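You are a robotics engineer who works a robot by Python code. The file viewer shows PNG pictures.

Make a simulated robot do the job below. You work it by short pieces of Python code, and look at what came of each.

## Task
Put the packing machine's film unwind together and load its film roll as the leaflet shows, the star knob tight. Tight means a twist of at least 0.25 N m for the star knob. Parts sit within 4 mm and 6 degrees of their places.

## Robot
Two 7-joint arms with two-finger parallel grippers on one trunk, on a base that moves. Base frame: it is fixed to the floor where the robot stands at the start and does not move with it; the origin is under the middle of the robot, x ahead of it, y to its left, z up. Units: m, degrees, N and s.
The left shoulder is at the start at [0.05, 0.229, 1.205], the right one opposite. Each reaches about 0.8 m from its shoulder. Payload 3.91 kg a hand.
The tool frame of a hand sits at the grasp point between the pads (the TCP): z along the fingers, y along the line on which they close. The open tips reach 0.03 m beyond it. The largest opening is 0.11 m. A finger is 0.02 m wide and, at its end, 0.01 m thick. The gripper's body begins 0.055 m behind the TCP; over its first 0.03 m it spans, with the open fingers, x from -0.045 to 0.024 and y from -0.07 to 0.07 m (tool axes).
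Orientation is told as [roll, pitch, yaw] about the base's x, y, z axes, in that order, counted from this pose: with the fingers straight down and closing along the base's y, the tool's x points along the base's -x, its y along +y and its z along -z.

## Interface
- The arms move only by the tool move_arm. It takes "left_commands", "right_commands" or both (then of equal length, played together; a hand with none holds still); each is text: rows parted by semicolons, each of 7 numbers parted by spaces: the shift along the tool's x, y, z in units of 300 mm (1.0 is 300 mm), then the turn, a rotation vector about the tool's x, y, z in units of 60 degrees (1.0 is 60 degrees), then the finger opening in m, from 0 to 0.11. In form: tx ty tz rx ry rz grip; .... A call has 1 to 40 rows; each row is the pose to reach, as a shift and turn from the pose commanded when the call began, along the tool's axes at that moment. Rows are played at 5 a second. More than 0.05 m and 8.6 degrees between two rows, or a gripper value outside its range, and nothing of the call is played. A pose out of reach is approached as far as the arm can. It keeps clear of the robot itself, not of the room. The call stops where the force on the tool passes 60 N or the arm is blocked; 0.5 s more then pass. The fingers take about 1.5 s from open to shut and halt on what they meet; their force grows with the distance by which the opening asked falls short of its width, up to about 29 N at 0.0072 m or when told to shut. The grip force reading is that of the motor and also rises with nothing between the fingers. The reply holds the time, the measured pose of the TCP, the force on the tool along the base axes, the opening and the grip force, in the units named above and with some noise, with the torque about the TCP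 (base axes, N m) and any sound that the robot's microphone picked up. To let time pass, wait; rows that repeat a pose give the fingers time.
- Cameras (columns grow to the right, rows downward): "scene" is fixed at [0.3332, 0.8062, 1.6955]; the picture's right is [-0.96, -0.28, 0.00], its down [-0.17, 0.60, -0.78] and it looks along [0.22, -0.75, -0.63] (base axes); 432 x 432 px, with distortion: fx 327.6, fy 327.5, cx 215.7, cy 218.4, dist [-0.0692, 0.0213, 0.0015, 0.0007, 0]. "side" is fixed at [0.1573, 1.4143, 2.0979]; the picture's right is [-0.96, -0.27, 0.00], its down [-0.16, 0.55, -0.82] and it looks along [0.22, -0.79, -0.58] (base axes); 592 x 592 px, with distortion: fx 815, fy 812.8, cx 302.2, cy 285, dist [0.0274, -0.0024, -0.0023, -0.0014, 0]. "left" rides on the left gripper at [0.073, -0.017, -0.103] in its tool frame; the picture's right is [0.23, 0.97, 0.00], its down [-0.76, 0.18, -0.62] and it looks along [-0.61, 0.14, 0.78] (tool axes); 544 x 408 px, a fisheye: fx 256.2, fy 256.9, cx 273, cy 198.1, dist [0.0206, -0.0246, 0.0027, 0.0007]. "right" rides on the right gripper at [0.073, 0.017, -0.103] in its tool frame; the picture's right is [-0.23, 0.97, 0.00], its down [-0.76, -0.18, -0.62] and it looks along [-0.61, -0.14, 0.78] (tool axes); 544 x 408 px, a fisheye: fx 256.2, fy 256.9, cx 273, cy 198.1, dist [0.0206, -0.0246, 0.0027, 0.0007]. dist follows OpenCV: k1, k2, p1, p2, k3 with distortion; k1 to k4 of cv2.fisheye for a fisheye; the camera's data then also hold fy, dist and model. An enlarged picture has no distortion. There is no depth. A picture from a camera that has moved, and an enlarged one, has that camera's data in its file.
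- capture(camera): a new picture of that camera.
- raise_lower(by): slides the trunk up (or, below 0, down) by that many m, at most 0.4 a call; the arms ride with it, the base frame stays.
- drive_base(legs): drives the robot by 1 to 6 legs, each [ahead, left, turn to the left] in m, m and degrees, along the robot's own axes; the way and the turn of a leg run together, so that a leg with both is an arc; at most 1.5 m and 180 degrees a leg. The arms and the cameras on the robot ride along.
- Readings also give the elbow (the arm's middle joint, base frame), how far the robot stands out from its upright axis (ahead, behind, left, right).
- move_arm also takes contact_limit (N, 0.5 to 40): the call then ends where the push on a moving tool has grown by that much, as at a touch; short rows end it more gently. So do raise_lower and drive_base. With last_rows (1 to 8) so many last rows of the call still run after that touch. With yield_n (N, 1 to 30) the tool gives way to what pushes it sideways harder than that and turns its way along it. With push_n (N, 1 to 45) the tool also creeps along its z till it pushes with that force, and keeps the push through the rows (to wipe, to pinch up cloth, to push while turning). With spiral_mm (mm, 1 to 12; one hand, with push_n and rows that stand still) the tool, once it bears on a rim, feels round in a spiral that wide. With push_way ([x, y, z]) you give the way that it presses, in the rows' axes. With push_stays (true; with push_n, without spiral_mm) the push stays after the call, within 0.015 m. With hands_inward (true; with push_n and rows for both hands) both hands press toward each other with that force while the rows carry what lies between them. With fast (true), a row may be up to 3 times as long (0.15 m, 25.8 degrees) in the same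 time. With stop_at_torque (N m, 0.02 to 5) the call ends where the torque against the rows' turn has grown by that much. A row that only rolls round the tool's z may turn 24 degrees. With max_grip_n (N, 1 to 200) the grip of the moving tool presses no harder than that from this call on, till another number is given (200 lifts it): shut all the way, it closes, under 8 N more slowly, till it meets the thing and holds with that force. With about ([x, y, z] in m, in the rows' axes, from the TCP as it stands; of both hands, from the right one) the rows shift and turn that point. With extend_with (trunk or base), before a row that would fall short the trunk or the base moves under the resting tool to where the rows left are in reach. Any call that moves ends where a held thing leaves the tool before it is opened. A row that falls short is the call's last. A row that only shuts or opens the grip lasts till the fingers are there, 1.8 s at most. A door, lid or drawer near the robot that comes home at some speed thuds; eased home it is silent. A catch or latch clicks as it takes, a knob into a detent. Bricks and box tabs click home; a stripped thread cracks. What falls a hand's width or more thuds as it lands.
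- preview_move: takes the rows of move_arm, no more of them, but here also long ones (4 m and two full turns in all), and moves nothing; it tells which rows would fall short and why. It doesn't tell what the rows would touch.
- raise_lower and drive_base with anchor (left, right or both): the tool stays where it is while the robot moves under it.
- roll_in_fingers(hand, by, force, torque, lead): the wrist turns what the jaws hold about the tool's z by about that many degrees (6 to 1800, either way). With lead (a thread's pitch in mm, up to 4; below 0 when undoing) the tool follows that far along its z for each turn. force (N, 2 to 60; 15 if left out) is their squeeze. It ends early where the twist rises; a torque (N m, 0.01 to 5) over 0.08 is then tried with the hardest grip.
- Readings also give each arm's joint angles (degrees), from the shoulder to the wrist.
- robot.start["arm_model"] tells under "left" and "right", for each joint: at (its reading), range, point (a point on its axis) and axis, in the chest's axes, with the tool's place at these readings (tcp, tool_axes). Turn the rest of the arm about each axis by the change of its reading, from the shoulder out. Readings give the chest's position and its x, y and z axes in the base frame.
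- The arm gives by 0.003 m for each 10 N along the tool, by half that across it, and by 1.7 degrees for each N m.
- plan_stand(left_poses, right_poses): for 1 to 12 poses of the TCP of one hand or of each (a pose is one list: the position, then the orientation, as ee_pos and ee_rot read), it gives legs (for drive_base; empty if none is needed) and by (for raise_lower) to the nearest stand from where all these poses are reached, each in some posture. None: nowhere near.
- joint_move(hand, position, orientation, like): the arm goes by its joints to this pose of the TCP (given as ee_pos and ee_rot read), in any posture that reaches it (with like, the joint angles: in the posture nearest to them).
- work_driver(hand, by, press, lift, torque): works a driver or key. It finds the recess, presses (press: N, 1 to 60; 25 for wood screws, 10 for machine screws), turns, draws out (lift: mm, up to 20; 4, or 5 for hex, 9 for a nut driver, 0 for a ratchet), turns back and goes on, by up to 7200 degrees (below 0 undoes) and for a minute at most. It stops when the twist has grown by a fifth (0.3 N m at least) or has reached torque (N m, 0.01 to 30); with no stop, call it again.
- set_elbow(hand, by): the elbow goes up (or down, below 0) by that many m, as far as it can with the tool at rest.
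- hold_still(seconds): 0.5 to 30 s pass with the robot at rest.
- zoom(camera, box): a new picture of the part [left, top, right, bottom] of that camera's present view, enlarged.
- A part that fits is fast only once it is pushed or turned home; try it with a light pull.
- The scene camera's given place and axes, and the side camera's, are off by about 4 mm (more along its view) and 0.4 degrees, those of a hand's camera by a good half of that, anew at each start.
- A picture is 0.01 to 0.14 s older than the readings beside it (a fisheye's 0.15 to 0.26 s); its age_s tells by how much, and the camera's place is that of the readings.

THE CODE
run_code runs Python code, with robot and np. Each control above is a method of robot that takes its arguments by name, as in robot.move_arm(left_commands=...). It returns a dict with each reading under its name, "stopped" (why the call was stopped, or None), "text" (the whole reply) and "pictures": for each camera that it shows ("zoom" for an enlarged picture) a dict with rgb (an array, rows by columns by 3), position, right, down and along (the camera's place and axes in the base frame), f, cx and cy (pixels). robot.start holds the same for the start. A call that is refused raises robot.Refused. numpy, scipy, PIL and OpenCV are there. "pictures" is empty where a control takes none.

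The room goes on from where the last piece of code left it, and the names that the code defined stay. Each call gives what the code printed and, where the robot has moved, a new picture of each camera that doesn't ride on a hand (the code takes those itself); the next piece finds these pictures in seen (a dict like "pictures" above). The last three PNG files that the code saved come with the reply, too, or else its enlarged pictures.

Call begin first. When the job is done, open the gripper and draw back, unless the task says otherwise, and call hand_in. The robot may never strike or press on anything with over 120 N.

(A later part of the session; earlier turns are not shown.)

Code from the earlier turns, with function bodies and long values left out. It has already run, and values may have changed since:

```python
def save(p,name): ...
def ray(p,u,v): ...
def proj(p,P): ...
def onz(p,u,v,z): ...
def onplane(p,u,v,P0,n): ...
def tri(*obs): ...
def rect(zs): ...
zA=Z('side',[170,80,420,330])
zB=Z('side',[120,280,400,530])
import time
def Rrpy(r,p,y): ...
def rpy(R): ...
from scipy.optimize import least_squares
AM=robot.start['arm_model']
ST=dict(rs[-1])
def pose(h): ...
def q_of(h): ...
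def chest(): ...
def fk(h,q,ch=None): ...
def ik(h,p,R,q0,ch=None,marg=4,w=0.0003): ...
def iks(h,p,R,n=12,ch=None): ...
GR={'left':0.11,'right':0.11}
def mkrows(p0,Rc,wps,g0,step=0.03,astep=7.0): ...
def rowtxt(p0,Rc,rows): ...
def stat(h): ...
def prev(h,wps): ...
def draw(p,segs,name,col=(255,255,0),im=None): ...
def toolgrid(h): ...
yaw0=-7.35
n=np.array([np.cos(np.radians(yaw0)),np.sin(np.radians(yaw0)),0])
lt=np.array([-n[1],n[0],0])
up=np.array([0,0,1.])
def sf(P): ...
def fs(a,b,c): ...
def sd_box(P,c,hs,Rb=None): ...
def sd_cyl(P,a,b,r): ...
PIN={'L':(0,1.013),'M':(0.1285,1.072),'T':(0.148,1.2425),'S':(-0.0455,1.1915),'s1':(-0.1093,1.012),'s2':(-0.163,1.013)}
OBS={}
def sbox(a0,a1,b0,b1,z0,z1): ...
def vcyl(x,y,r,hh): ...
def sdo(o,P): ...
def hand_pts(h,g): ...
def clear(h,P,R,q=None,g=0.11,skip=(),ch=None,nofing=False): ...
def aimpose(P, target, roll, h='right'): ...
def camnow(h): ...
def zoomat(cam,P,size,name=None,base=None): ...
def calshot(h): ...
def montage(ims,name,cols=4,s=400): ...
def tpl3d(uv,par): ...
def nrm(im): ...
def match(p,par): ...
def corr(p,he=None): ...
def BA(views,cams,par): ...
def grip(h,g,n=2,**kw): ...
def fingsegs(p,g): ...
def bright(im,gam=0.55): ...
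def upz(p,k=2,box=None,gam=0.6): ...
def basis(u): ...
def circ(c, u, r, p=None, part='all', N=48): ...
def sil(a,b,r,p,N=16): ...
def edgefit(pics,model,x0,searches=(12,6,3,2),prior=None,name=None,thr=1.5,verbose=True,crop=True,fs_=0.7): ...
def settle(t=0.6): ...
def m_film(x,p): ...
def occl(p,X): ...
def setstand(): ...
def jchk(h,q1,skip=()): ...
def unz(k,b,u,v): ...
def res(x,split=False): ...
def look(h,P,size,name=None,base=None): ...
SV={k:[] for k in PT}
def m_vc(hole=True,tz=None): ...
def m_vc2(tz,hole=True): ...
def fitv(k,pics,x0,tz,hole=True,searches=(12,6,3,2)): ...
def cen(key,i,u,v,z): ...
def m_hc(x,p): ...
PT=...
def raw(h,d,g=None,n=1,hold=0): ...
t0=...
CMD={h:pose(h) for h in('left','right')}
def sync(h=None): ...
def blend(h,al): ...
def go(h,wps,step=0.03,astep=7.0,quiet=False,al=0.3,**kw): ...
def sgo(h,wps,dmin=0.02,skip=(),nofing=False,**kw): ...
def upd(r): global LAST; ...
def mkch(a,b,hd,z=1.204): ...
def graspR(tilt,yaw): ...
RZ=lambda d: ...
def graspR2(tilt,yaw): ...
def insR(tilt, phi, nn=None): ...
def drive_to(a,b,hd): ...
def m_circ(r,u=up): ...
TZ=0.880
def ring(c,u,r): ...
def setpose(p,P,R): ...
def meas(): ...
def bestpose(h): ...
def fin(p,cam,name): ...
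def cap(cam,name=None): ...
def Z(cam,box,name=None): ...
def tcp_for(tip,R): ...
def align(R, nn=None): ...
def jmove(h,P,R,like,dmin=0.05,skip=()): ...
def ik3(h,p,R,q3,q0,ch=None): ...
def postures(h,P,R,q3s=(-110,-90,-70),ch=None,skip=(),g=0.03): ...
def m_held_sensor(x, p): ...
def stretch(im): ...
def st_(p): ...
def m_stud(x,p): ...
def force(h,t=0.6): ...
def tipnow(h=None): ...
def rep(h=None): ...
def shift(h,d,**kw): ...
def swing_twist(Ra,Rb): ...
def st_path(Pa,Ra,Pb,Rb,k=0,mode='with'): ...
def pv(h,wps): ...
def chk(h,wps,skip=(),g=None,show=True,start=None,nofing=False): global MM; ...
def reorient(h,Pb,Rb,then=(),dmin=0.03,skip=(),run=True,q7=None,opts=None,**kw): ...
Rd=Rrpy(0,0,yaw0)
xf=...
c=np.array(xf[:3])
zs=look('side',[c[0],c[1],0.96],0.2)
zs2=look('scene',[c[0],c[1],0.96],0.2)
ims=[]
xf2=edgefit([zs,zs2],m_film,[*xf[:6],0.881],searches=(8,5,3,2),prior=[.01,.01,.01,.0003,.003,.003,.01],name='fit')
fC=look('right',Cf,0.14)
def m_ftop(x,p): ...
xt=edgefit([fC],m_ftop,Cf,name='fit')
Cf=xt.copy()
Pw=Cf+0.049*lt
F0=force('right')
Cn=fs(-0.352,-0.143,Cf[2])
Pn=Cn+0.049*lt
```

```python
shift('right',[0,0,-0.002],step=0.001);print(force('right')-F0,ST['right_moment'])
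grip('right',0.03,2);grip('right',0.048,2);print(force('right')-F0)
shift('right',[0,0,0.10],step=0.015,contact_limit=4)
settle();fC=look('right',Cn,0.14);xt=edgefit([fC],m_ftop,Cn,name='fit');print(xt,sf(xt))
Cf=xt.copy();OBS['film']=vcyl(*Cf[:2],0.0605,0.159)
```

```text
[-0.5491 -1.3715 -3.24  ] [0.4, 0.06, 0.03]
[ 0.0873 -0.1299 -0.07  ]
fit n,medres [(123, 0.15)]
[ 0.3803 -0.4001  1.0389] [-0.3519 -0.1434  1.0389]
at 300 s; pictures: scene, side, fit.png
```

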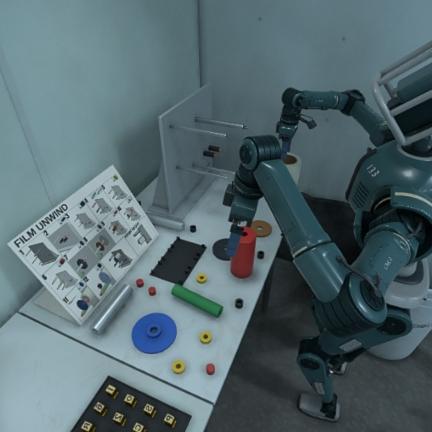

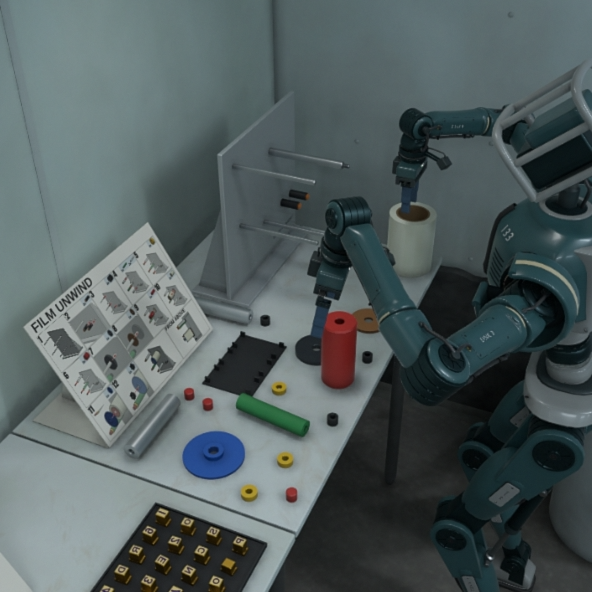

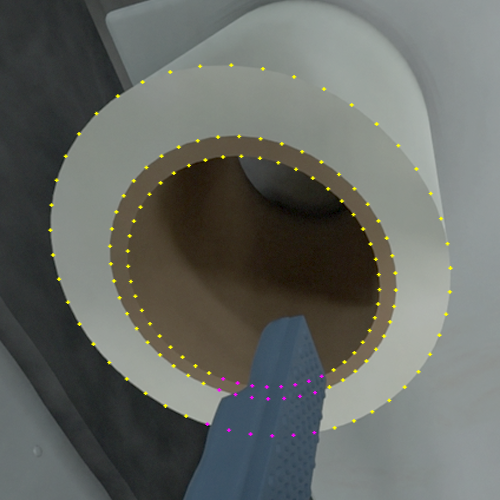

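```python
sgo('right',[(fs(-0.36,-0.14,1.2),Rrpy(0,-5,yaw0)),(fs(-0.42,-0.25,1.22),Rrpy(0,-20,yaw0))])
def pickpose(c,tilt,yaw,s=0.0,h0=0.0015,tz=None):
    R=graspR2(tilt,yaw);d=np.array([np.cos(np.radians(yaw)),np.sin(np.radians(yaw)),0])
    corner=np.array([c[0],c[1],(TZ if tz is None else tz)+h0])-s*d
    return corner-R@[-0.01,0,0.03],R
def inspose(pin,a_,tilt,hand_az,s=0.0):
    # hand_az: where the hand is (0=left,90=above,180=right)
    R=insR(tilt,hand_az+180);return fs(a_,*PIN[pin])-R@[-0.01,0,0.03],R
def bestik(h,P,R,ch,skip=(),g=0.04):
    best=None;rg=np.array(AM[h]['range'])
    for q3 in(-110,-90,-70):
        for q5,q6,q7 in[(-90,50,-90),(-90,50,90),(90,50,90),(90,50,-90),(0,50,0)]:
            q,e=ik3(h,P,R,q3,[90,40,q3,90,q5,q6,q7],ch)
            if e<0.01 and q[5]>0:
                m=np.minimum(q-rg[:,0],rg[:,1]-q).min();c=clear(h,P,R,q,g,skip,ch)
                sc=min(m,25)/25+min(c[0][0],0.04)/0.04
                if best is None or sc>best[0]: best=(sc,q.round(0),c[:2])
                break
    return best
PIN.update({'L':(0.0,1.0098),'M':(0.1285,1.069),'T':(0.148,1.239),'S':(-0.0455,1.188)});setstand()
OBS['silver2']=('cyl',fs(-0.07,0.252,0.898),fs(0.09,0.252,0.898),0.018)
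KEY=[('T50e',*inspose('T',0,50,10),('plate','pinT')),('T50s',*inspose('T',-0.22,50,10),('pinT',)),('M50e',*inspose('M',0,50,35),('plate','pinM')),('M50s',*inspose('M',-0.22,50,35),('pinM',)),
('L50e',*inspose('L',0,50,65),('plate','pinL')),('L50s',*inspose('L',-0.22,50,65),('pinL',)),('L30',*inspose('L',-0.21,30,45),('pinL',)),('S50e',*inspose('S',0,50,90),('plate','pinS')),
('spA',*pickpose(PT['spA'],50,20),('spA','table')),('spB',*pickpose(PT['spB'],50,-10),('spB','table')),('spC',*pickpose(PT['spC'],50,-60),('spC','table')),('y2',*pickpose(PT['y2'],30,30),('y2','table'))]
for ba,bb,hd in[(-0.68,0.15,yaw0),(-0.68,0.08,-20)]:
    ch=mkch(ba,bb,hd);print(ba,bb,hd)
    for nm,P,R,sk in KEY:
        b=bestik('left',P,R,ch,sk);print('  ',nm,None if b is None else b[1:])
```

```text
chk [(0.063, 'film', 'finger', 0), (0.103, 'pinS', 'body', 0), (0.158, 'wall', 'fore', 11)] ikerr 0.0000 margin 5 j6 q [ 113.   90.  -74.  118.  -81.  107. -151.] n 12
right pos [0.2979, -0.4968, 1.2177] rot [0.0, -19.8, -7.2] F [0.6, -0.7, 0.1] M [0.0, -0.01, -0.01] gap 0.0485 gf 0.1 q [111.9, 90.3, -72.8, 117.8, -80.6, 106.9, -151.6] elb [0.0072, -0.5825, 1.2225] chz 1.2111
-0.68 0.15 -7.35
   T50e (array([ 97.,  31., -90.,  81., -85.,  12., -95.]), [(0.04, 'guss2', 'finger'), (0.129, 'pinM', 'body')])
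   T50s (array([  85.,   48.,  -70.,  133., -143.,   42.,  -37.]), [(0.138, 'pinM', 'finger'), (0.152, 'mand', 'fore')])
   M50e (array([  85.,   25.,  -90.,   79., -115.,   25.,  -91.]), [(0.008, 'guss2', 'finger'), (0.045, 'guss1', 'finger')])
   M50s (array([  61.,   37.,  -70.,  131., -152.,   60.,  -64.]), [(0.039, 'mand', 'fore'), (0.093, 'pinT', 'body')])
   L50e (array([  84.,   -9.,  -90.,   48., -124.,   49., -102.]), [(0.015, 'pinM', 'body'), (0.022, 'pinT', 'fore')])
   L50s (array([  80.,    1.,  -90.,  104., -145.,   81.,  -66.]), [(0.05, 'mand', 'fore'), (0.067, 'film', 'body')])
   L30 (array([ 37.,  -3., -70., 106., 159.,  77., -76.]), [(-0.001, 'mand', 'fore'), (0.018, 'table', 'fore')])
   S50e None
   spA None
   spB (array([  80.,   29., -110.,  102., -160.,   65.,   98.]), [(-0.016, 'mand', 'fore'), (0.025, 'dark', 'body')])
   spC (array([  16.,  107.,  -70.,  123.,   12.,   21., -137.]), [(0.018, 'green', 'finger'), (0.051, 'y1', 'body')])
   y2 (array([  62.,   99.,  -90.,  107., -125.,   45.,   66.]), [(0.03, 'blue', 'finger'), (0.039, 'cap3', 'body')])
-0.68 0.08 -20
   T50e (array([  99.,   62.,  -90.,   96.,  -77.,   15., -104.]), [(0.04, 'guss2', 'finger'), (0.129, 'pinM', 'body')])
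   T50s None
   M50e (array([  84.,   56.,  -90.,   97., -115.,   24.,  -90.]), [(0.008, 'guss2', 'finger'), (0.045, 'guss1', 'finger')])
   M50s None
   L50e (array([  84.,   25.,  -90.,   81., -131.,   55.,  -89.]), [(0.015, 'pinM', 'body'), (0.022, 'pinT', 'fore')])
   L50s (array([  80.,   28.,  -90.,  126., -146.,   87.,  -59.]), [(0.056, 'mand', 'fore'), (0.067, 'film', 'body')])
   L30 (array([ 39.,  23., -70., 127., 163.,  87., -66.]), [(-0.069, 'mand', 'fore'), (0.04, 'table', 'fore')])
   S50e (array([ 116.,   -1., -110.,   51.,  -94.,   73., -114.]), [(0.056, 'pinT', 'fore'), (0.16, 'sens1', 'finger')])
   spA None
   spB None
   spC (array([  46.,  120., -110.,  111.,   11.,   40., -143.]), [(0.018, 'green', 'finger'), (0.051, 'y1', 'body')])
   y2 (array([  40.,  115.,  -90.,   96., -105.,   19.,   54.]), [(0.03, 'blue', 'finger'), (0.039, 'cap3', 'body')])
at 302 s; pictures: scene, side
```

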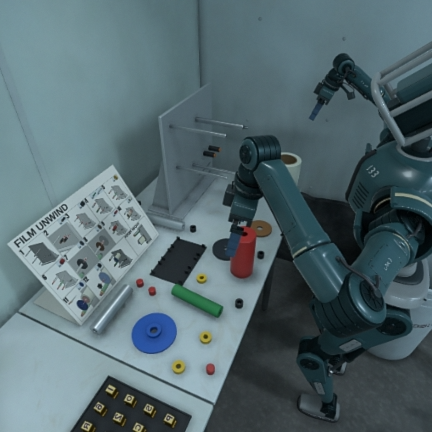

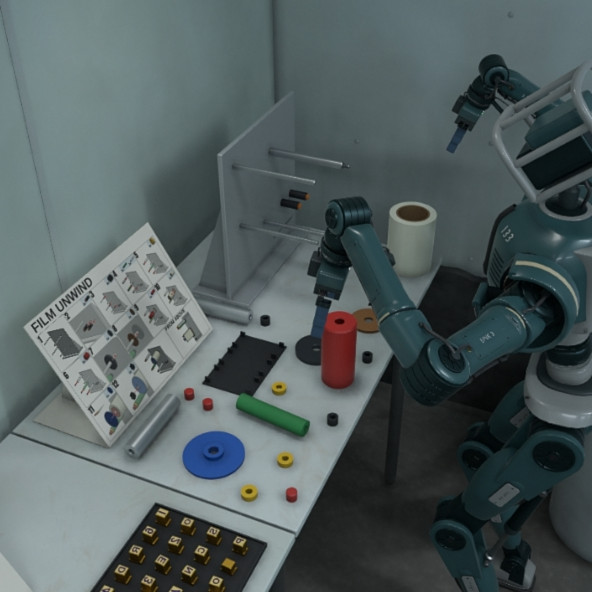

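```python
zB=corr(dict(zB,cam='side'));zA=corr(dict(zA,cam='side'))
rk=np.array([sf(onz(zB,u,v,TZ+0.003)) for u,v in[(258,147),(352,172),(272,277),(174,249)]]);print(rk)
print('peg',tri((zB,268,264),(corr(dict(SV['cap2'][0])),45*544/280,30*544/280)))
e1=sf(onz(zB,24,394,TZ+0.018));e2=sf(onz(zB,116,287,TZ+0.018));print('silver1',e1,e2)
e3=sf(onz(zB,274,107,TZ+0.018));print('silver2 near end',e3,'spB',sf(onz(zB,306,110,TZ+0.018)))
OBS['rack']=sbox(rk[:,0].min(),rk[:,0].max(),rk[:,1].min(),rk[:,1].max(),TZ,TZ+0.022)
OBS['silver1']=('cyl',fs(*e1),fs(*e2),0.018);OBS['silver2']=('cyl',fs(*e3),fs(*e3)+0.16*n,0.018)
p_=onz(zB,306,110,TZ+0.018);PT['spB']=(p_[0],p_[1],0.018,0.012);OBS['spB']=vcyl(*p_[:2],0.012,0.018)
def setstand():
    OBS['table']=sbox(-0.432,0.2,-0.215,2.0,TZ-0.04,TZ)
    OBS['plate']=sbox(A0,A0+0.012,-0.198,0.197,0.88,1.29)
    OBS['sbase']=sbox(A0-0.052,A0+0.104,-0.198,0.198,0.88,0.895)
    OBS['guss1']=sbox(A0+0.03,0.1,0.155,0.175,0.89,1.0);OBS['guss2']=sbox(A0+0.03,0.06,0.155,0.175,1.0,1.17)
    for k in 'LMT': OBS['pin'+k]=('cyl',fs(A0-0.202,*PIN[k]),fs(A0,*PIN[k]),0.006)
    OBS['pinS']=('cyl',fs(A0-0.21,*PIN['S']),fs(A0,*PIN['S']),0.01)
    OBS.pop('pins1',None);OBS.pop('pins2',None)
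A0=0.003;setstand()
def trial(h,poses,ch,like,skip=(),g=0.04,q3=None):
    # track the poses from the posture nearest to like; returns worst clearance, margin, first and last q
    rg=np.array(AM[h]['range']);q,e=ik3(h,*poses[0],like[2],like,ch)
    if e>0.01: return None
    rows=mkrows(*poses[0],poses[1:],g,0.04,15) if len(poses)>1 else []
    q0=q.copy();w=clear(h,*poses[0],q,g,skip,ch)[0];mm=np.minimum(q-rg[:,0],rg[:,1]-q);q6=abs(q[5])
    for P,R,_ in rows:
        q,e,ea,_=ik(h,P,R,q,ch,w=0.003)
        if e>0.001: return None
        w=min(w,clear(h,P,R,q,g,skip,ch)[0]);mm=np.minimum(mm,np.minimum(q-rg[:,0],rg[:,1]-q));q6=min(q6,abs(q[5]))
    return w,'m %.0f j%d q6 %.0f'%(mm.min(),mm.argmin()+1,q6),q0.round(0),q.round(0)
for ba,bb in[(-0.82,0.35),(-0.82,0.45),(-0.76,0.3)]:
    for yw in(10,40,70):
        P,R=pickpose(PT['spA'],50,yw);print(ba,bb,yw,trial('right',[(P+[0,0,0.1],R),(P,R)],mkch(ba,bb,yaw0),[95,40,-95,110,-110,50,50],('spA','table')))
for ba,bb in[(-0.70,0.15),(-0.70,0.25),(-0.76,0.2)]:
    for az in(135,150):
        print(ba,bb,az,trial('right',[inspose('L',-0.24,50,az),inspose('L',0,50,az)],mkch(ba,bb,yaw0),[90,50,-95,90,-30,30,-120],('pinL','plate')))
```

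```text
[[-0.08    0.3014  0.883 ]
 [-0.1945  0.2998  0.883 ]
 [-0.1878  0.4843  0.883 ]
 [-0.0755  0.4866  0.883 ]]
peg (array([0.6287, 0.194 , 0.89  ]), [0.0024, 0.0024])
silver1 [-0.053   0.7313  0.898 ] [-0.0585  0.5729  0.898 ]
silver2 near end [-0.0731  0.2457  0.898 ] spB [-0.109   0.2364  0.898 ]
-0.82 0.35 10 None
-0.82 0.35 40 ((0.039, 'mand', 'finger'), 'm 9 j5 q6 34', array([  80.,   58.,  -95.,  131., -135.,   41.,   43.]), array([  64.,   54.,  -96.,  122., -155.,   34.,   48.]))
-0.82 0.35 70 ((0.023, 'brown', 'body'), 'm 29 j4 q6 27', array([ 82.,  58., -95., 115., -74.,  36., -33.]), array([ 70.,  54., -98., 108., -75.,  27., -44.]))
-0.82 0.45 10 None
-0.82 0.45 40 ((0.039, 'mand', 'finger'), 'm 14 j4 q6 20', array([  80.,   77.,  -95.,  130., -112.,   31.,   13.]), array([  64.,   71.,  -97.,  121., -134.,   20.,   23.]))
-0.82 0.45 70 ((0.023, 'brown', 'body'), 'm 31 j3 q6 35', array([ 82.,  71., -95., 112., -56.,  44., -57.]), array([ 70.,  66., -97., 104., -53.,  35., -71.]))
-0.76 0.3 10 None
-0.76 0.3 40 ((0.039, 'mand', 'finger'), 'm 3 j4 q6 53', array([  76.,   49.,  -95.,  141., -149.,   55.,   60.]), array([  27.,   43.,  -63.,  131., -160.,   55.,   31.]))
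-0.76 0.3 70 ((0.023, 'brown', 'body'), 'm 16 j4 q6 24', array([ 80.,  54., -95., 128., -98.,  33.,  -5.]), array([  69.,   51., -101.,  119., -109.,   24.,   -9.]))
-0.7 0.15 135 ((-0.02, 'film', 'body'), 'm 10 j4 q6 21', array([  78.,   72.,  -95.,  134., -143.,   31.,  -76.]), array([  82.,   41.,  -92.,   75.,  -83.,   25., -136.]))
-0.7 0.15 150 ((-0.033, 'film', 'body'), 'm 3 j5 q6 2', array([  71.,   76.,  -95.,  131., -161.,   14.,  -55.]), array([  96.,   38., -124.,   72., -153.,  -16.,  -39.]))
-0.7 0.25 135 ((-0.02, 'film', 'body'), 'm 11 j7 q6 20', array([  78.,   89.,  -95.,  128., -101.,   20., -122.]), array([  76.,   49.,  -81.,   69.,  -66.,   33., -161.]))
-0.7 0.25 150 None
-0.76 0.2 135 ((-0.02, 'film', 'body'), 'm 6 j7 q6 22', array([  80.,   73.,  -95.,  120., -116.,   23., -103.]), array([  77.,   32.,  -77.,   48.,  -67.,   38., -166.]))
-0.76 0.2 150 None
at 302 s; pictures: none, as the robot has not moved
```

```python
for ba,bb in[(-0.72,0.10),(-0.76,0.15),(-0.72,0.18)]:
    for azs in[(115,115,140,145),(110,120,145,145)]:
        ps=[inspose('L',a_,50,az) for a_,az in zip((-0.24,-0.18,-0.12,0),azs)]
        print(ba,bb,azs,trial('right',ps,mkch(ba,bb,yaw0),[90,50,-100,110,-110,30,-90],('pinL','plate')))
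for ba,bb,zz in[(-0.72,0.0,1.26),(-0.76,-0.05,1.26),(-0.70,0.05,1.26)]:
    for az in(65,70):
        ps=[inspose('L',a_,50,az) for a_ in(-0.24,0)]
        print('left',ba,bb,az,trial('left',ps,mkch(ba,bb,yaw0,zz),[90,30,-100,110,-130,60,-70],('pinL','plate')))
```

```text
-0.72 0.1 (115, 115, 140, 145) ((-0.003, 'film', 'body'), 'm 13 j4 q6 13', array([  90.,   51., -100.,  131., -139.,   59.,  -76.]), array([  76.,   33.,  -84.,   67.,  -75.,   22., -143.]))
-0.72 0.1 (110, 120, 145, 145) ((0.001, 'sens1', 'body'), 'm 14 j4 q6 8', array([  91.,   48., -100.,  130., -138.,   64.,  -78.]), array([  75.,   33.,  -83.,   67.,  -75.,   22., -143.]))
-0.76 0.15 (115, 115, 140, 145) ((-0.003, 'film', 'body'), 'm 7 j7 q6 19', array([  90.,   58., -100.,  123., -132.,   49.,  -89.]), array([  72.,   28.,  -70.,   49.,  -64.,   34., -165.]))
-0.76 0.15 (110, 120, 145, 145) ((0.001, 'sens1', 'body'), 'm 7 j7 q6 18', array([  91.,   56., -100.,  123., -132.,   55.,  -90.]), array([  71.,   28.,  -69.,   49.,  -66.,   35., -165.]))
-0.72 0.18 (115, 115, 140, 145) ((-0.003, 'film', 'body'), 'm 12 j7 q6 17', array([  89.,   68., -100.,  132., -133.,   49.,  -90.]), array([  71.,   40.,  -75.,   65.,  -64.,   30., -160.]))
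-0.72 0.18 (110, 120, 145, 145) ((0.001, 'sens1', 'body'), 'm 12 j4 q6 16', array([  91.,   65., -100.,  132., -133.,   55.,  -91.]), array([  70.,   40.,  -74.,   65.,  -65.,   30., -160.]))
left -0.72 0.0 65 ((0.013, 'pinT', 'fore'), 'm 13 j5 q6 37', array([  79.,   30., -100.,  120., -151.,   67.,  -65.]), array([  82.,   11.,  -96.,   57., -116.,   37., -110.]))
left -0.72 0.0 70 ((0.012, 'pinT', 'fore'), 'm 16 j5 q6 42', array([  81.,   27., -100.,  119., -148.,   71.,  -68.]), array([  82.,    9.,  -95.,   56., -119.,   42., -112.]))
left -0.76 -0.05 65 ((0.015, 'pinM', 'body'), 'm 17 j5 q6 35', array([  81.,   38., -100.,  117., -147.,   57.,  -73.]), array([  80.,   11.,  -92.,   44., -102.,   35., -132.]))
left -0.76 -0.05 70 ((0.025, 'pinM', 'body'), 'm 19 j5 q6 38', array([  82.,   36., -100.,  116., -145.,   62.,  -76.]), array([  81.,    9.,  -92.,   43., -107.,   38., -131.]))
left -0.7 0.05 65 ((0.01, 'pinT', 'fore'), 'm 12 j5 q6 41', array([  79.,   20., -100.,  117., -152.,   73.,  -61.]), array([  81.,    6.,  -96.,   58., -123.,   41., -102.]))
left -0.7 0.05 70 ((0.008, 'pinT', 'fore'), 'm 15 j5 q6 45', array([  80.,   17., -100.,  116., -149.,   77.,  -64.]), array([  81.,    4.,  -95.,   56., -124.,   45., -105.]))
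at 302 s; pictures: none, as the robot has not moved
```

```python
def search(h,poses,bases,like,skip=(),g=0.04,top=4,label=''):
    out=[]
    for b_ in bases:
        ba,bb=b_[:2];zz=b_[2] if len(b_)>2 else chest()[0][2];hd=b_[3] if len(b_)>3 else yaw0
        t=trial(h,poses,mkch(ba,bb,hd,zz),like,skip,g)
        if t is not None:
            m=float(t[1].split()[1]);q6=float(t[1].split()[-1]);out.append((min(t[0][0],0.04)/0.04+min(m,30)/30+min(q6,30)/60,b_,t))
    out.sort(key=lambda o:-o[0])
    for o in out[:top]: print(label,o[1],o[2])
    return out
upd(robot.raise_lower(by=0.05));sync();print(ST['chest position'],ST['trunk travel left (down, up)'])
for k,yws,bbs in[('spC',(-7,-30),(0.15,0.25,0.35)),('spA',(-7,15),(-0.05,0.05,0.15)),('spB',(-7,15),(-0.1,0,0.1))]:
    for yw in yws:
        P,R=pickpose(PT[k],50,yw)
        search('left',[(P+[0,0,0.1],R),(P,R)],[(ba,bb) for ba in((-0.86,-0.93) if k!='spB' else(-0.72,-0.8)) for bb in bbs],[85,50,-95,110,-110,50,50],(k,'table'),top=2,label='%s %d'%(k,yw))
for pin,az in[('T',15),('M',35)]:
    search('left',[inspose(pin,-0.25,50,az),inspose(pin,0,50,az)],[(ba,bb) for ba in(-0.72,-0.78) for bb in(0.05,0.15,0.25)],[85,50,-95,110,-130,40,-70],('pin'+pin,'plate'),top=3,label=pin)
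```

```text
[0.0158, -0.0374, 1.2627] [-0.484, 0.019]
spC -7 (-0.93, 0.15) ((0.026, 'green', 'finger'), 'm 4 j5 q6 41', array([  73.,   71.,  -95.,  112., -153.,   44.,   72.]), array([   7.,   40.,  -17.,  100., -160.,   47.,   28.]))
spC -7 (-0.86, 0.15) ((0.026, 'green', 'finger'), 'm 2 j5 q6 46', array([  68.,   81.,  -95.,  126., -162.,   46.,   78.]), array([ -10.,   18.,    8.,  113., -160.,   55.,    0.]))
spC -30 (-0.93, 0.15) ((0.019, 'green', 'finger'), 'm 31 j5 q6 11', array([  73.,   75.,  -95.,  104., -116.,   22.,   20.]), array([  56.,   67.,  -90.,   92., -133.,   11.,   31.]))
spC -30 (-0.86, 0.25) ((0.019, 'green', 'finger'), 'm 4 j5 q6 34', array([  69.,   74.,  -95.,  125., -154.,   36.,   60.]), array([  17.,   61.,  -50.,  113., -160.,   34.,   42.]))
spA 15 (-0.86, 0.15) ((0.029, 'mand', 'finger'), 'm 4 j5 q6 92', array([  69.,   28.,  -95.,  117., -160.,  105.,  109.]), array([  73.,   22., -116.,  106., -160.,   92.,  126.]))
spA 15 (-0.93, 0.05) ((0.029, 'mand', 'finger'), 'm 4 j5 q6 73', array([  73.,   43.,  -95.,  111., -158.,   85.,  100.]), array([  80.,   34., -122.,  100., -160.,   73.,  121.]))
spB -7 (-0.8, -0.1) ((0.017, 'mand', 'fore'), 'm 19 j5 q6 24', array([  78.,   49.,  -95.,   75., -134.,   34.,   53.]), array([  66.,   42.,  -94.,   62., -145.,   24.,   60.]))
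spB -7 (-0.72, 0.1) ((0.011, 'mand', 'fore'), 'm 4 j3 q6 51', array([  75.,   35.,  -95.,   98., -155.,   64.,   83.]), array([  83.,   25., -124.,   87., -160.,   51.,  109.]))
spB 15 (-0.8, -0.1) ((-0.001, 'pinM', 'body'), 'm 9 j5 q6 45', array([  78.,   42.,  -95.,   74., -147.,   55.,   80.]), array([  68.,   35.,  -97.,   61., -155.,   45.,   87.]))
spB 15 (-0.8, 0.1) ((-0.001, 'pinM', 'body'), 'm 8 j5 q6 60', array([  78.,   16.,  -95.,   67., -149.,   70.,   90.]), array([  69.,   10.,  -99.,   53., -156.,   60.,   95.]))
T (-0.78, 0.05) ((0.054, 'guss2', 'finger'), 'm 16 j7 q6 9', array([  97.,   64.,  -95.,  122., -124.,   14.,  -61.]), array([  83.,   22.,  -64.,   43.,  -56.,   38., -156.]))
T (-0.72, 0.05) ((0.054, 'guss2', 'finger'), 'm 4 j3 q6 3', array([  98.,   71.,  -95.,  135., -137.,   19.,  -47.]), array([ 110.,   33., -124.,   70., -149.,  -19.,  -20.]))
T (-0.72, 0.15) ((0.054, 'guss2', 'finger'), 'm 5 j5 q6 1', array([  99.,   49.,  -95.,  133., -159.,   35.,  -22.]), array([ 107.,   22., -118.,   69., -147.,   -9.,  -22.]))
M (-0.72, 0.05) ((0.036, 'guss2', 'finger'), 'm 2 j5 q6 6', array([  74.,   60.,  -95.,  131., -162.,   32.,  -52.]), array([  77.,   31.,  -87.,   67.,  -78.,   20., -138.]))
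at 304 s; pictures: scene, side
```

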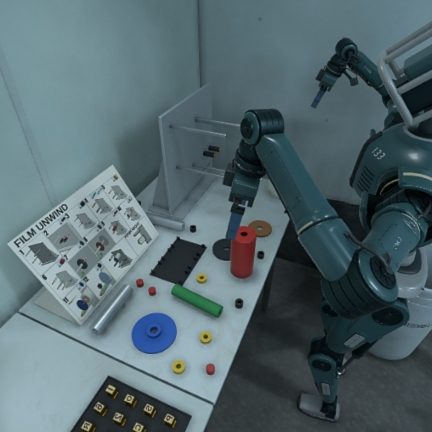

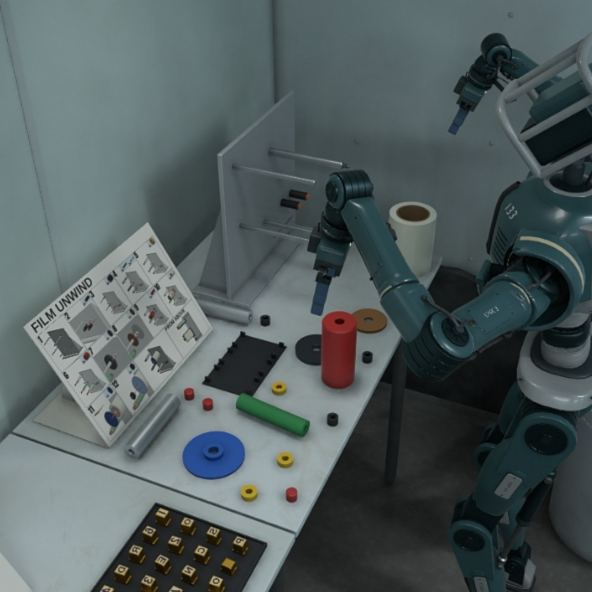

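```python
z=Z('scene',[250,230,432,412],'s');b=cap('right','a')
print(sf(chest()[0]),ST['stands out'])
sc=cap('scene');print('bucket foot',sf(onz(sc,388,357,0)),'left foot',sf(onz(sc,300,402,0)),sf(onz(sc,338,414,0)))
```

```text
[-0.7597  0.1697  1.2627] [0.415, 0.295, 0.584, 0.599]
bucket foot [-1.0707 -0.118   0.    ] left foot [-0.6738  0.2961  0.    ] [-0.8553  0.2816 -0.    ]
at 304 s; pictures: s.png, a.png
```

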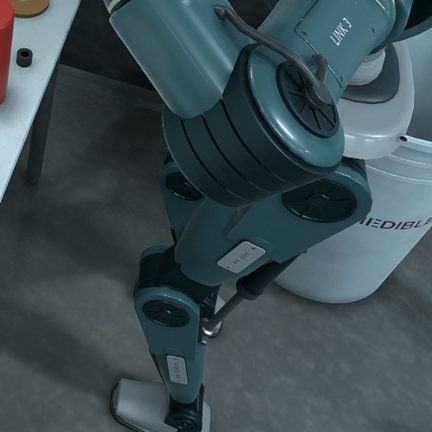

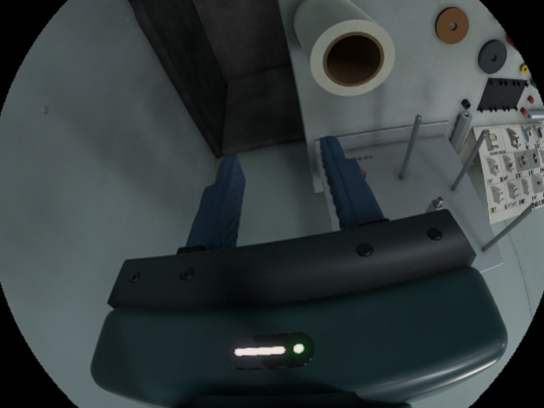

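```python
reorient('right',fs(-0.42,-0.30,1.2),graspR2(10,yaw0+15),opts=[(0,'with'),(1,'with'),(-1,'with')],dmin=0.05)
settle();bk1=cap('right','a')
sgo('right',(fs(-0.50,-0.38,1.12),graspR2(10,yaw0+15)),dmin=0.05)
settle();bk2=cap('right','b')
```

```text
0 with ok 0.154 0.0 [58. 52. 48. 26. 82.  8. 27.] [105.  95. -80. 111. -82. 104.   2.]
right pos [0.2924, -0.5463, 1.2017] rot [0.3, 10.2, -172.3] F [-0.5, 0.7, -0.7] M [0.0, -0.01, -0.02] gap 0.0485 gf 0.1 q [96.5, 94.6, -71.6, 110.6, -81.8, 103.2, 2.0] elb [-0.0141, -0.5775, 1.2659] chz 1.2595
chk [(0.133, 'wall', 'body', 6), (0.153, 'film', 'finger', 0), (0.257, 'table', 'finger', 6)] ikerr 0.0000 margin 13 j6 q [ 93. 115. -83. 111. -84.  90. -18.] n 7
right pos [0.2032, -0.6147, 1.1216] rot [0.2, 10.2, -172.3] F [0.2, -0.5, 0.7] M [-0.02, 0.05, 0.02] gap 0.0485 gf 0.1 q [91.2, 115.1, -81.0, 111.5, -83.6, 89.8, -18.5] elb [-0.1199, -0.5414, 1.2556] chz 1.2555
at 311 s; pictures: scene, side, a.png, b.png
```

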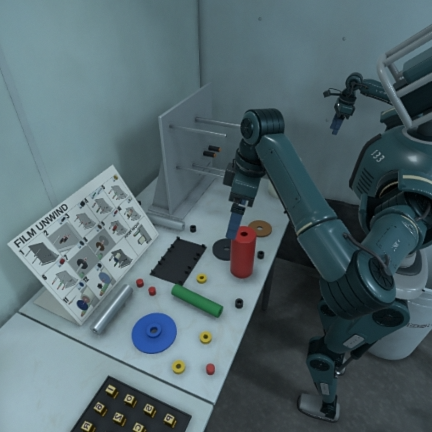

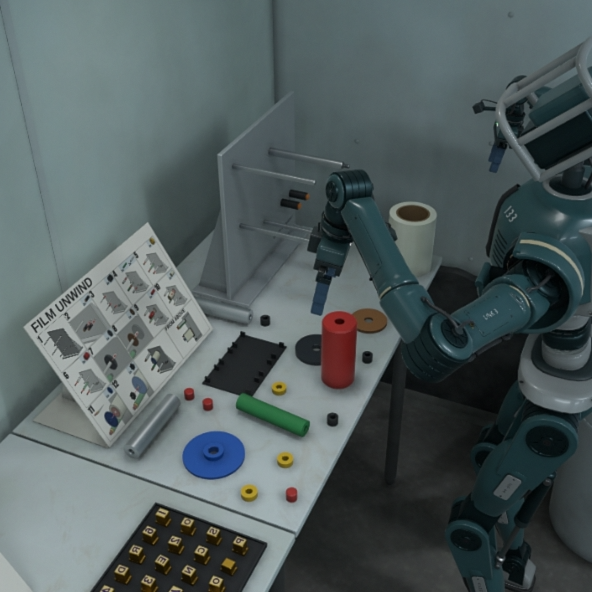

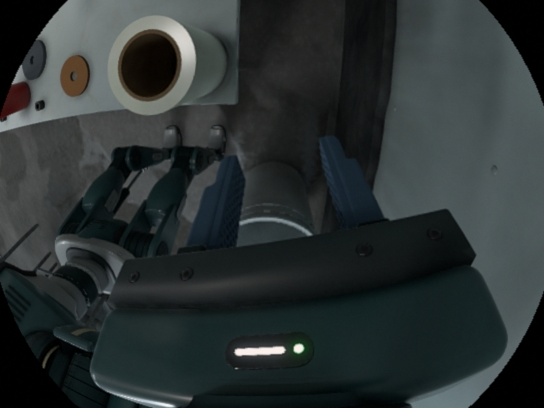

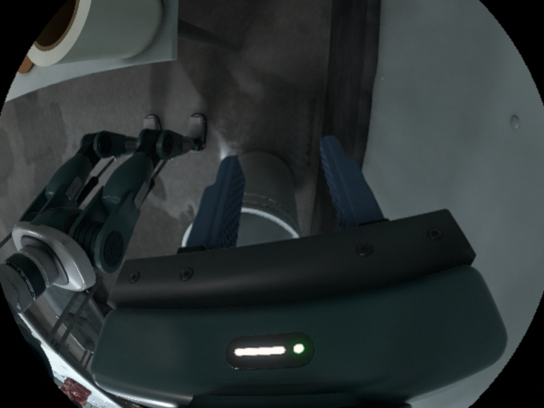

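```python
ob=[(bk1,240,224),(bk1,272,219),(bk1,311,233),(bk2,184,241),(bk2,245,211),(bk2,272,216),(bk2,298,235),(sc,432-0.1,283)][:7]
def f(x): return [np.linalg.norm(sf(onz(p,u,v,x[2]))[:2]-x[:2])-x[3] for p,u,v in ob]
s=least_squares(f,[-1.1,-0.3,0.55,0.2]);print(s.x,s.fun)
print('bottom front',sf(onz(bk1,272,161,0)),sf(onz(bk2,255,151,0)))
print('right foot',sf(onz(bk2,206,118,0)),sf(onz(bk2,205,148,0)))
print('right hip outer',sf(tri((bk1,163,243),(bk2,113,245))[0]),'knee',sf(tri((bk1,197,155),(bk2,165,140))[0]))
```

```text
[-1.0439 -0.2789  0.6157  0.2172] [ 0.0002  0.0014  0.0012  0.0002 -0.0032  0.0017 -0.0015]
bottom front [-0.8555 -0.2561  0.    ] [-0.8553 -0.2501  0.    ]
right foot [-0.6875 -0.0011  0.    ] [-0.8464  0.0129  0.    ]
right hip outer [-0.7674 -0.0194  0.8678] knee [-0.6597 -0.004   0.4872]
at 311 s; pictures: none, as the robot has not moved
```

```python
def base_ok(a,b):
    da=max(0,(a-0.12)-(-1.044));db=max(0,(b-0.2)-(-0.279))
    return np.hypot(da,db)>=0.245 and a<=-0.63
def rel_check(path,skip=()):
    cp,cR=chest();worst=(9,)
    pts=[np.array(sf(cp))]+[np.array(p) for p in path]
    for A,B in zip(pts[:-1],pts[1:]):
        for s in np.linspace(0,1,max(2,int(np.linalg.norm(B-A)/0.02))):
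            c=A+(B-A)*s
            if not base_ok(c[0]+0.004,c[1]+0.004) and not base_ok(c[0]-0.004,c[1]+0.01): return (-1,'base',c)
            d=fs(*c)-cp
            for h in('left','right'):
                P,R=pose(h);w=clear(h,P+d,R,q_of(h),ST[h+'_finger_gap'],skip,(cp+d,cR))[0]
                if w[0]<worst[0]: worst=w+(h,)
    return worst
def relocate(a,b,z=None,dmin=0.04,via=(),skip=()):
    c=sf(chest()[0]);z=c[2] if z is None else z
    path=[]
    if z>c[2]+0.01: path.append((c[0],c[1],z))
    zz=max(z,c[2])
    path+= [(*v,zz) for v in via]+[(a,b,zz)]
    if z<c[2]-0.01: path.append((a,b,z))
    w=rel_check(path,skip);print('drive check',w)
    if w[0]<dmin: raise RuntimeError('drive not clear')
    if z>c[2]+0.01: upd(robot.raise_lower(by=float(min(z-c[2],ST['trunk travel left (down, up)'][1]))))
    if np.hypot(a-c[0],b-c[1])>0.012 or via:
        cp,cR=chest();h0=np.degrees(np.arctan2(cR[1,0],cR[0,0]));legs=[];cur=cp.copy()
        if abs(yaw0-h0)>1.0: legs.append([0.,0.,float(yaw0-h0)]);h0=yaw0
        for v in list(via)+[(a,b)]:
            d=RZ(h0).T@(fs(*v,cp[2])-cur);cur=fs(*v,cp[2]);legs.append([float(d[0]),float(d[1]),0.])
        upd(robot.drive_base(legs=legs))
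    if z<c[2]-0.01: upd(robot.raise_lower(by=float(z-c[2])))
    sync();cp,cR=chest();print('base',sf(cp),np.degrees(np.arctan2(cR[1,0],cR[0,0])).round(2))
def relp(f,l_,dz): return chest()[0]+f*n+l_*lt+[0,0,dz]
reorient('right',relp(0.36,-0.28,0.13),Rrpy(0,-45,yaw0-5),dmin=0.05)
def grid(As,Bs,Zs): return [(a,b,z) for a in As for b in Bs for z in Zs if base_ok(a,b)]
t0=time.time()
for k,yws,As,Bs in[('spC',(-7,-25),(-0.84,-0.92),(0.2,0.3)),('spA',(-7,-25),(-0.84,-0.92),(0.17,0.25)),('spB',(-7,-25),(-0.68,-0.76),(0.0,0.1))]:
    for yw in yws:
        P,R=pickpose(PT[k],50,yw)
        search('left',[(P+[0,0,0.1],R),(P,R)],grid(As,Bs,(1.05,1.15)),[85,50,-95,110,-110,50,50],(k,'table'),top=2,label='%s %d'%(k,yw))
for pin,azs in[('T',(15,45)),('M',(35,)),('L',(65,70))]:
  for az in azs:
    search('left',[inspose(pin,-0.25,50,az),inspose(pin,0,50,az)],grid((-0.68,-0.72,-0.77),(0.0,0.1,0.2),(1.1,1.2)),[85,50,-95,110,-130,40,-70],('pin'+pin,'plate','guss2'),top=2,label=pin+str(az))
print(time.time()-t0)
```

```text
0 with no 0.145 0.0 [52. 33. 49. 15. 76.  4. 53.] [ 118.   64.  -58.  124.  -88.  111. -119.]
-1 with no 0.017 0.538 [6. 4. 4. 4. 4. 4. 4.] [  50.    2.   -8.  140.  160.  111. -168.]
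1 with no 0.142 0.1729 [ 4. 32.  4. 15. 81. 11.  4.] [ 166.   73. -124.  100.  -58.   81.  168.]
0 first no 0.133 0.03 [28. 33. 30. 15. 74.  9.  4.] [ 142.   67.  -85.  124.  -83.  100. -119.]
0 last no 0.147 0.0 [52. 33. 49. 15. 76.  4. 53.] [ 118.   64.  -58.  124.  -88.  111. -119.]
-1 first no 0.061 0.493 [ 4.  4. 24. 13.  4.  4.  4.] [ 166.  -19.  123.  105. -118.  -82.  -67.]
1 first no 0.1 0.0857 [79.  4. 47. 21. 80. 25.  4.] [ 32. 143. -10. 121. -21.  42. 168.]
-1 last no 0.017 0.5738 [6. 4. 4. 4. 4. 4. 4.] [  50.    2.   -8.  140.  160.  111. -168.]
1 last no 0.147 0.1729 [ 4. 33.  4. 15. 76.  4.  4.] [ 166.   73. -124.  100.  -58.   81.  168.]
Traceback (most recent call last):
  File "code77", line 36, in <module>
    reorient('right',relp(0.36,-0.28,0.13),Rrpy(0,-45,yaw0-5),dmin=0.05)
    ~~~~~~~~^^^^^^^^^^^^^^^^^^^^^^^^^^^^^^^^^^^^^^^^^^^^^^^^^^^^^^^^^^^^
  File "code59", line 24, in reorient
    raise RuntimeError('no way found')
RuntimeError: no way found
at 311 s; pictures: none, as the robot has not moved
```

```python
reorient('right',relp(0.35,-0.27,0.0),Rrpy(0,-25,yaw0+10),dmin=0.05)
def grid(As,Bs,Zs): return [(a,b,z) for a in As for b in Bs for z in Zs if base_ok(a,b)]
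t0=time.time()
for k,yws,As,Bs in[('spC',(-7,-25),(-0.84,-0.92),(0.2,0.3)),('spA',(-7,-25),(-0.84,-0.92),(0.17,0.25)),('spB',(-7,-25),(-0.68,-0.76),(0.0,0.1))]:
    for yw in yws:
        P,R=pickpose(PT[k],50,yw)
        search('left',[(P+[0,0,0.1],R),(P,R)],grid(As,Bs,(1.05,1.15)),[85,50,-95,110,-110,50,50],(k,'table'),top=2,label='%s %d'%(k,yw))
for pin,azs in[('T',(15,45)),('M',(35,)),('L',(65,70))]:
  for az in azs:
    search('left',[inspose(pin,-0.25,50,az),inspose(pin,0,50,az)],grid((-0.68,-0.72,-0.77),(0.0,0.1,0.2),(1.1,1.2)),[85,50,-95,110,-130,40,-70],('pin'+pin,'plate','guss2'),top=2,label=pin+str(az))
print(time.time()-t0)
```

```text
0 with ok 0.137 0.0 [64. 33. 48. 12. 81. 15. 42.] [ 106.   73.  -66.  132.  -79.  100. -130.]
right pos [0.3252, -0.3497, 1.2568] rot [-0.1, -25.5, 2.6] F [0.2, -0.8, -0.6] M [-0.01, 0.02, -0.01] gap 0.0485 gf 0.1 q [105.6, 74.2, -66.5, 132.9, -79.8, 98.6, -130.0] elb [0.0901, -0.5742, 1.2968] chz 1.2611
spC -7 (-0.92, 0.2, 1.05) ((0.026, 'green', 'finger'), 'm 22 j4 q6 59', array([ 108.,   68.,  -95.,  120., -119.,   68.,   59.]), array([  97.,   69., -101.,  122., -137.,   59.,   69.]))
spC -7 (-0.92, 0.3, 1.05) ((0.026, 'green', 'finger'), 'm 22 j4 q6 71', array([ 108.,   51.,  -95.,  120., -123.,   76.,   75.]), array([  97.,   51., -102.,  122., -140.,   71.,   84.]))
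spC -25 (-0.92, 0.2, 1.05) ((0.02, 'green', 'finger'), 'm 26 j4 q6 42', array([ 108.,   74.,  -95.,  116., -104.,   54.,   31.]), array([  97.,   75., -101.,  118., -120.,   42.,   40.]))
spC -25 (-0.92, 0.2, 1.15) ((0.02, 'green', 'finger'), 'm 23 j5 q6 32', array([  91.,   75.,  -95.,  118., -120.,   43.,   38.]), array([  77.,   72.,  -98.,  113., -141.,   32.,   52.]))
spA -7 (-0.92, 0.17, 1.05) ((0.024, 'mand', 'finger'), 'm 25 j5 q6 78', array([ 108.,   35.,  -95.,  115., -124.,   81.,   84.]), array([  98.,   35., -103.,  117., -139.,   78.,   93.]))
spA -7 (-0.92, 0.25, 1.05) ((0.024, 'mand', 'finger'), 'm 25 j3 q6 81', array([ 109.,   20.,  -95.,  107., -123.,   85.,   90.]), array([  99.,   19., -103.,  109., -136.,   81.,   99.]))
spA -25 (-0.92, 0.25, 1.05) ((0.024, 'mand', 'finger'), 'm 26 j3 q6 65', array([ 108.,   29.,  -95.,  111., -121.,   69.,   74.]), array([  97.,   29., -102.,  113., -138.,   65.,   82.]))
spA -25 (-0.92, 0.17, 1.05) ((0.024, 'mand', 'finger'), 'm 25 j4 q6 60', array([ 108.,   44.,  -95.,  117., -119.,   65.,   65.]), array([  96.,   44., -101.,  119., -137.,   60.,   74.]))
spB -7 (-0.68, 0.1, 1.05) ((-0.04, 'mand', 'fore'), 'm 25 j5 q6 71', array([ 107.,   40.,  -95.,  111., -124.,   76.,   77.]), array([  96.,   40., -101.,  113., -139.,   71.,   85.]))
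spB -7 (-0.68, 0.0, 1.05) ((-0.044, 'mand', 'fore'), 'm 27 j5 q6 62', array([ 107.,   56.,  -95.,  114., -122.,   69.,   64.]), array([  96.,   57., -101.,  116., -137.,   62.,   74.]))
spB -25 (-0.68, 0.0, 1.15) ((-0.032, 'mand', 'fore'), 'm 21 j5 q6 37', array([  91.,   64.,  -95.,  113., -125.,   46.,   46.]), array([  78.,   61.,  -97.,  108., -143.,   37.,   57.]))
spB -25 (-0.68, 0.1, 1.05) ((-0.044, 'mand', 'fore'), 'm 28 j3 q6 53', array([ 106.,   48.,  -95.,  111., -116.,   60.,   56.]), array([  95.,   48., -100.,  113., -133.,   53.,   65.]))
T15 (-0.72, 0.2, 1.1) ((0.106, 'mand', 'upper'), 'm 26 j3 q6 20', array([ 128.,   37.,  -95.,  118., -121.,   34.,  -31.]), array([ 105.,   13.,  -81.,   52.,  -71.,   31., -114.]))
T15 (-0.72, 0.1, 1.1) ((0.084, 'mand', 'upper'), 'm 21 j4 q6 25', array([ 128.,   56.,  -95.,  123., -101.,   30.,  -56.]), array([ 103.,   26.,  -78.,   58.,  -64.,   36., -123.]))
T45 (-0.72, 0.1, 1.1) ((0.122, 'mand', 'upper'), 'm 32 j3 q6 52', array([137.,  44., -95., 111., -80.,  54., -85.]), array([ 116.,   14.,  -90.,   42.,  -68.,   56., -133.]))
T45 (-0.68, 0.2, 1.1) ((0.129, 'mand', 'upper'), 'm 28 j1 q6 49', array([142.,  28., -95., 110., -84.,  53., -67.]), array([ 119.,    8.,  -92.,   51.,  -74.,   52., -116.]))
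M35 (-0.72, 0.2, 1.1) ((0.052, 'pinT', 'body'), 'm 21 j4 q6 27', array([ 108.,   29.,  -95.,  123., -135.,   51.,  -39.]), array([  98.,   11.,  -93.,   59.,  -89.,   29., -107.]))
M35 (-0.77, 0.2, 1.1) ((0.031, 'mand', 'fore'), 'm 22 j2 q6 28', array([ 106.,   28.,  -95.,  114., -132.,   45.,  -48.]), array([  93.,   -1.,  -80.,   31.,  -78.,   36., -135.]))
L65 (-0.68, 0.1, 1.1) ((0.015, 'pinM', 'body'), 'm 24 j2 q6 53', array([ 110.,    9.,  -95.,  117., -120.,   75.,  -54.]), array([ 100.,    1.,  -95.,   59., -107.,   53., -103.]))
L65 (-0.68, 0.1, 1.2) ((0.015, 'pinM', 'body'), 'm 22 j5 q6 50', array([  86.,    9.,  -95.,  117., -142.,   82.,  -57.]), array([  85.,    1.,  -91.,   60., -124.,   50., -100.]))
L70 (-0.68, 0.1, 1.1) ((0.025, 'pinM', 'body'), 'm 21 j2 q6 56', array([ 111.,    7.,  -95.,  115., -116.,   77.,  -58.]), array([ 100.,   -2.,  -96.,   56., -107.,   56., -106.]))
L70 (-0.68, 0.1, 1.2) ((0.016, 'pinT', 'fore'), 'm 22 j2 q6 54', array([  87.,    7.,  -95.,  115., -139.,   85.,  -60.]), array([  86.,   -1.,  -91.,   57., -124.,   54., -103.]))
36.130826234817505
at 316 s; pictures: scene, side
```

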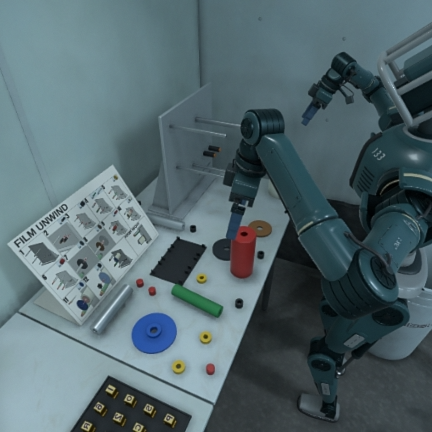

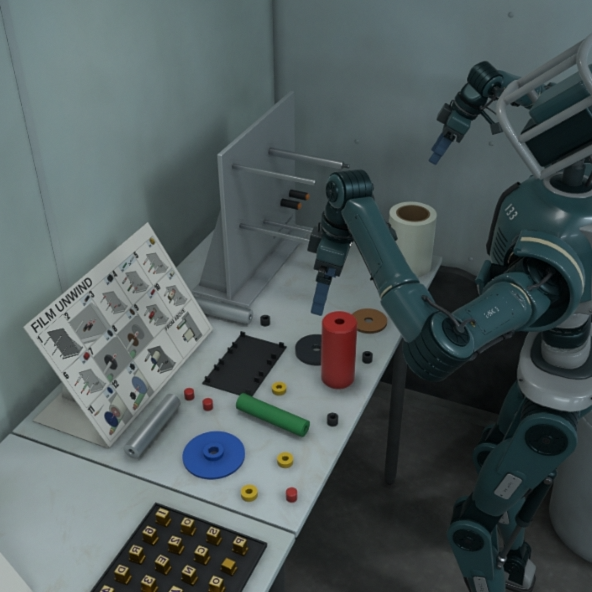

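```python
sgo('right',(relp(0.38,-0.29,0.10),Rrpy(0,-42,yaw0+10)),dmin=0.05)
GR['left']=0.11
reorient('left',relp(0.30,0.42,0.0),graspR2(-10,yaw0),opts=[(0,'with'),(1,'with'),(-1,'with')],dmin=0.05,run=False)
```

```text
chk [(0.174, 'wall', 'fore', 0), (0.192, 'pinS', 'finger', 0), (0.204, 'film', 'finger', 0)] ikerr 0.0000 margin 13 j4 q [ 113.   72.  -60.  123.  -84.   98. -138.] n 6
right pos [0.3568, -0.3758, 1.3598] rot [0.1, -41.7, 2.4] F [0.0, 1.2, 0.1] M [0.04, 0.0, 0.02] gap 0.0485 gf 0.1 q [111.1, 71.8, -58.4, 122.2, -84.0, 98.4, -137.9] elb [0.0958, -0.5716, 1.3121] chz 1.2613
0 with no 0.217 0.0687 [16. 66.  4. 32. 88.  4. 48.] [ 151.   81. -124.  111.  -67.  111.   33.]
1 with no 0.216 0.3311 [39.  4. 29.  4. 88.  4.  4.] [102. -19.  66. 109.  58. 110. -99.]
-1 with no 0.216 0.5912 [16. 64.  4.  4. 33.  4.  4.] [ 129.   48. -124.    6. -131.  111.  168.]
Traceback (most recent call last):
  File "code79", line 4, in <module>
    reorient('left',relp(0.30,0.42,0.0),graspR2(-10,yaw0),opts=[(0,'with'),(1,'with'),(-1,'with')],dmin=0.05,run=False)
    ~~~~~~~~^^^^^^^^^^^^^^^^^^^^^^^^^^^^^^^^^^^^^^^^^^^^^^^^^^^^^^^^^^^^^^^^^^^^^^^^^^^^^^^^^^^^^^^^^^^^^^^^^^^^^^^^^^^
  File "code59", line 24, in reorient
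    raise RuntimeError('no way found')
RuntimeError: no way found
at 318 s; pictures: scene, side
```

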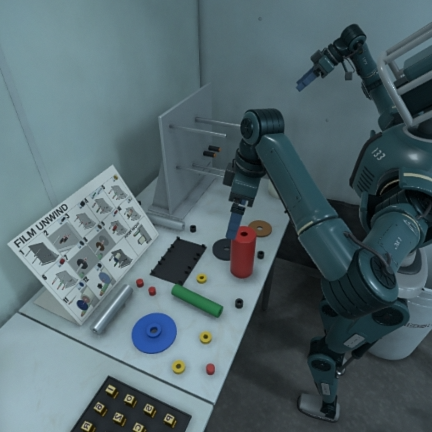

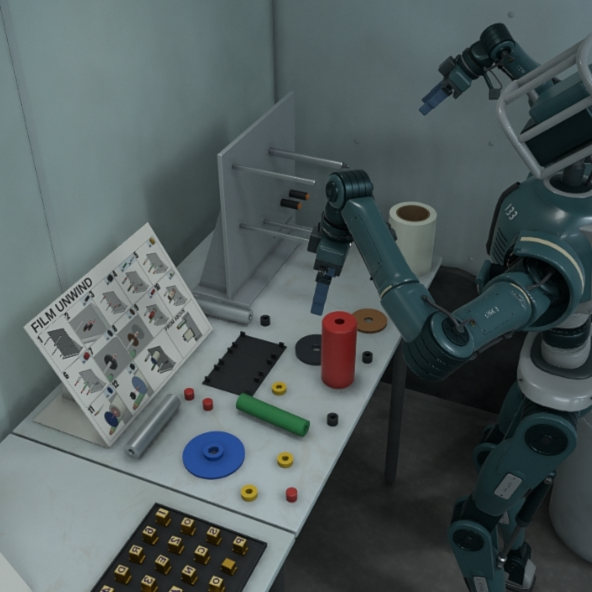

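```python
u=upz(bk2,3,(0,180,240,408),0.5)
segs=[[fs(a_,b_,0) for b_ in np.linspace(-0.2,1.2,15)] for a_ in(-1.0,-1.25,-1.5,-2.0)]+[[fs(a_,b_,0) for a_ in np.linspace(-0.8,-2.2,15)] for b_ in(0,0.5,1.0)]
draw(u,segs,'a')
```

```text
at 318 s; pictures: a.png
```

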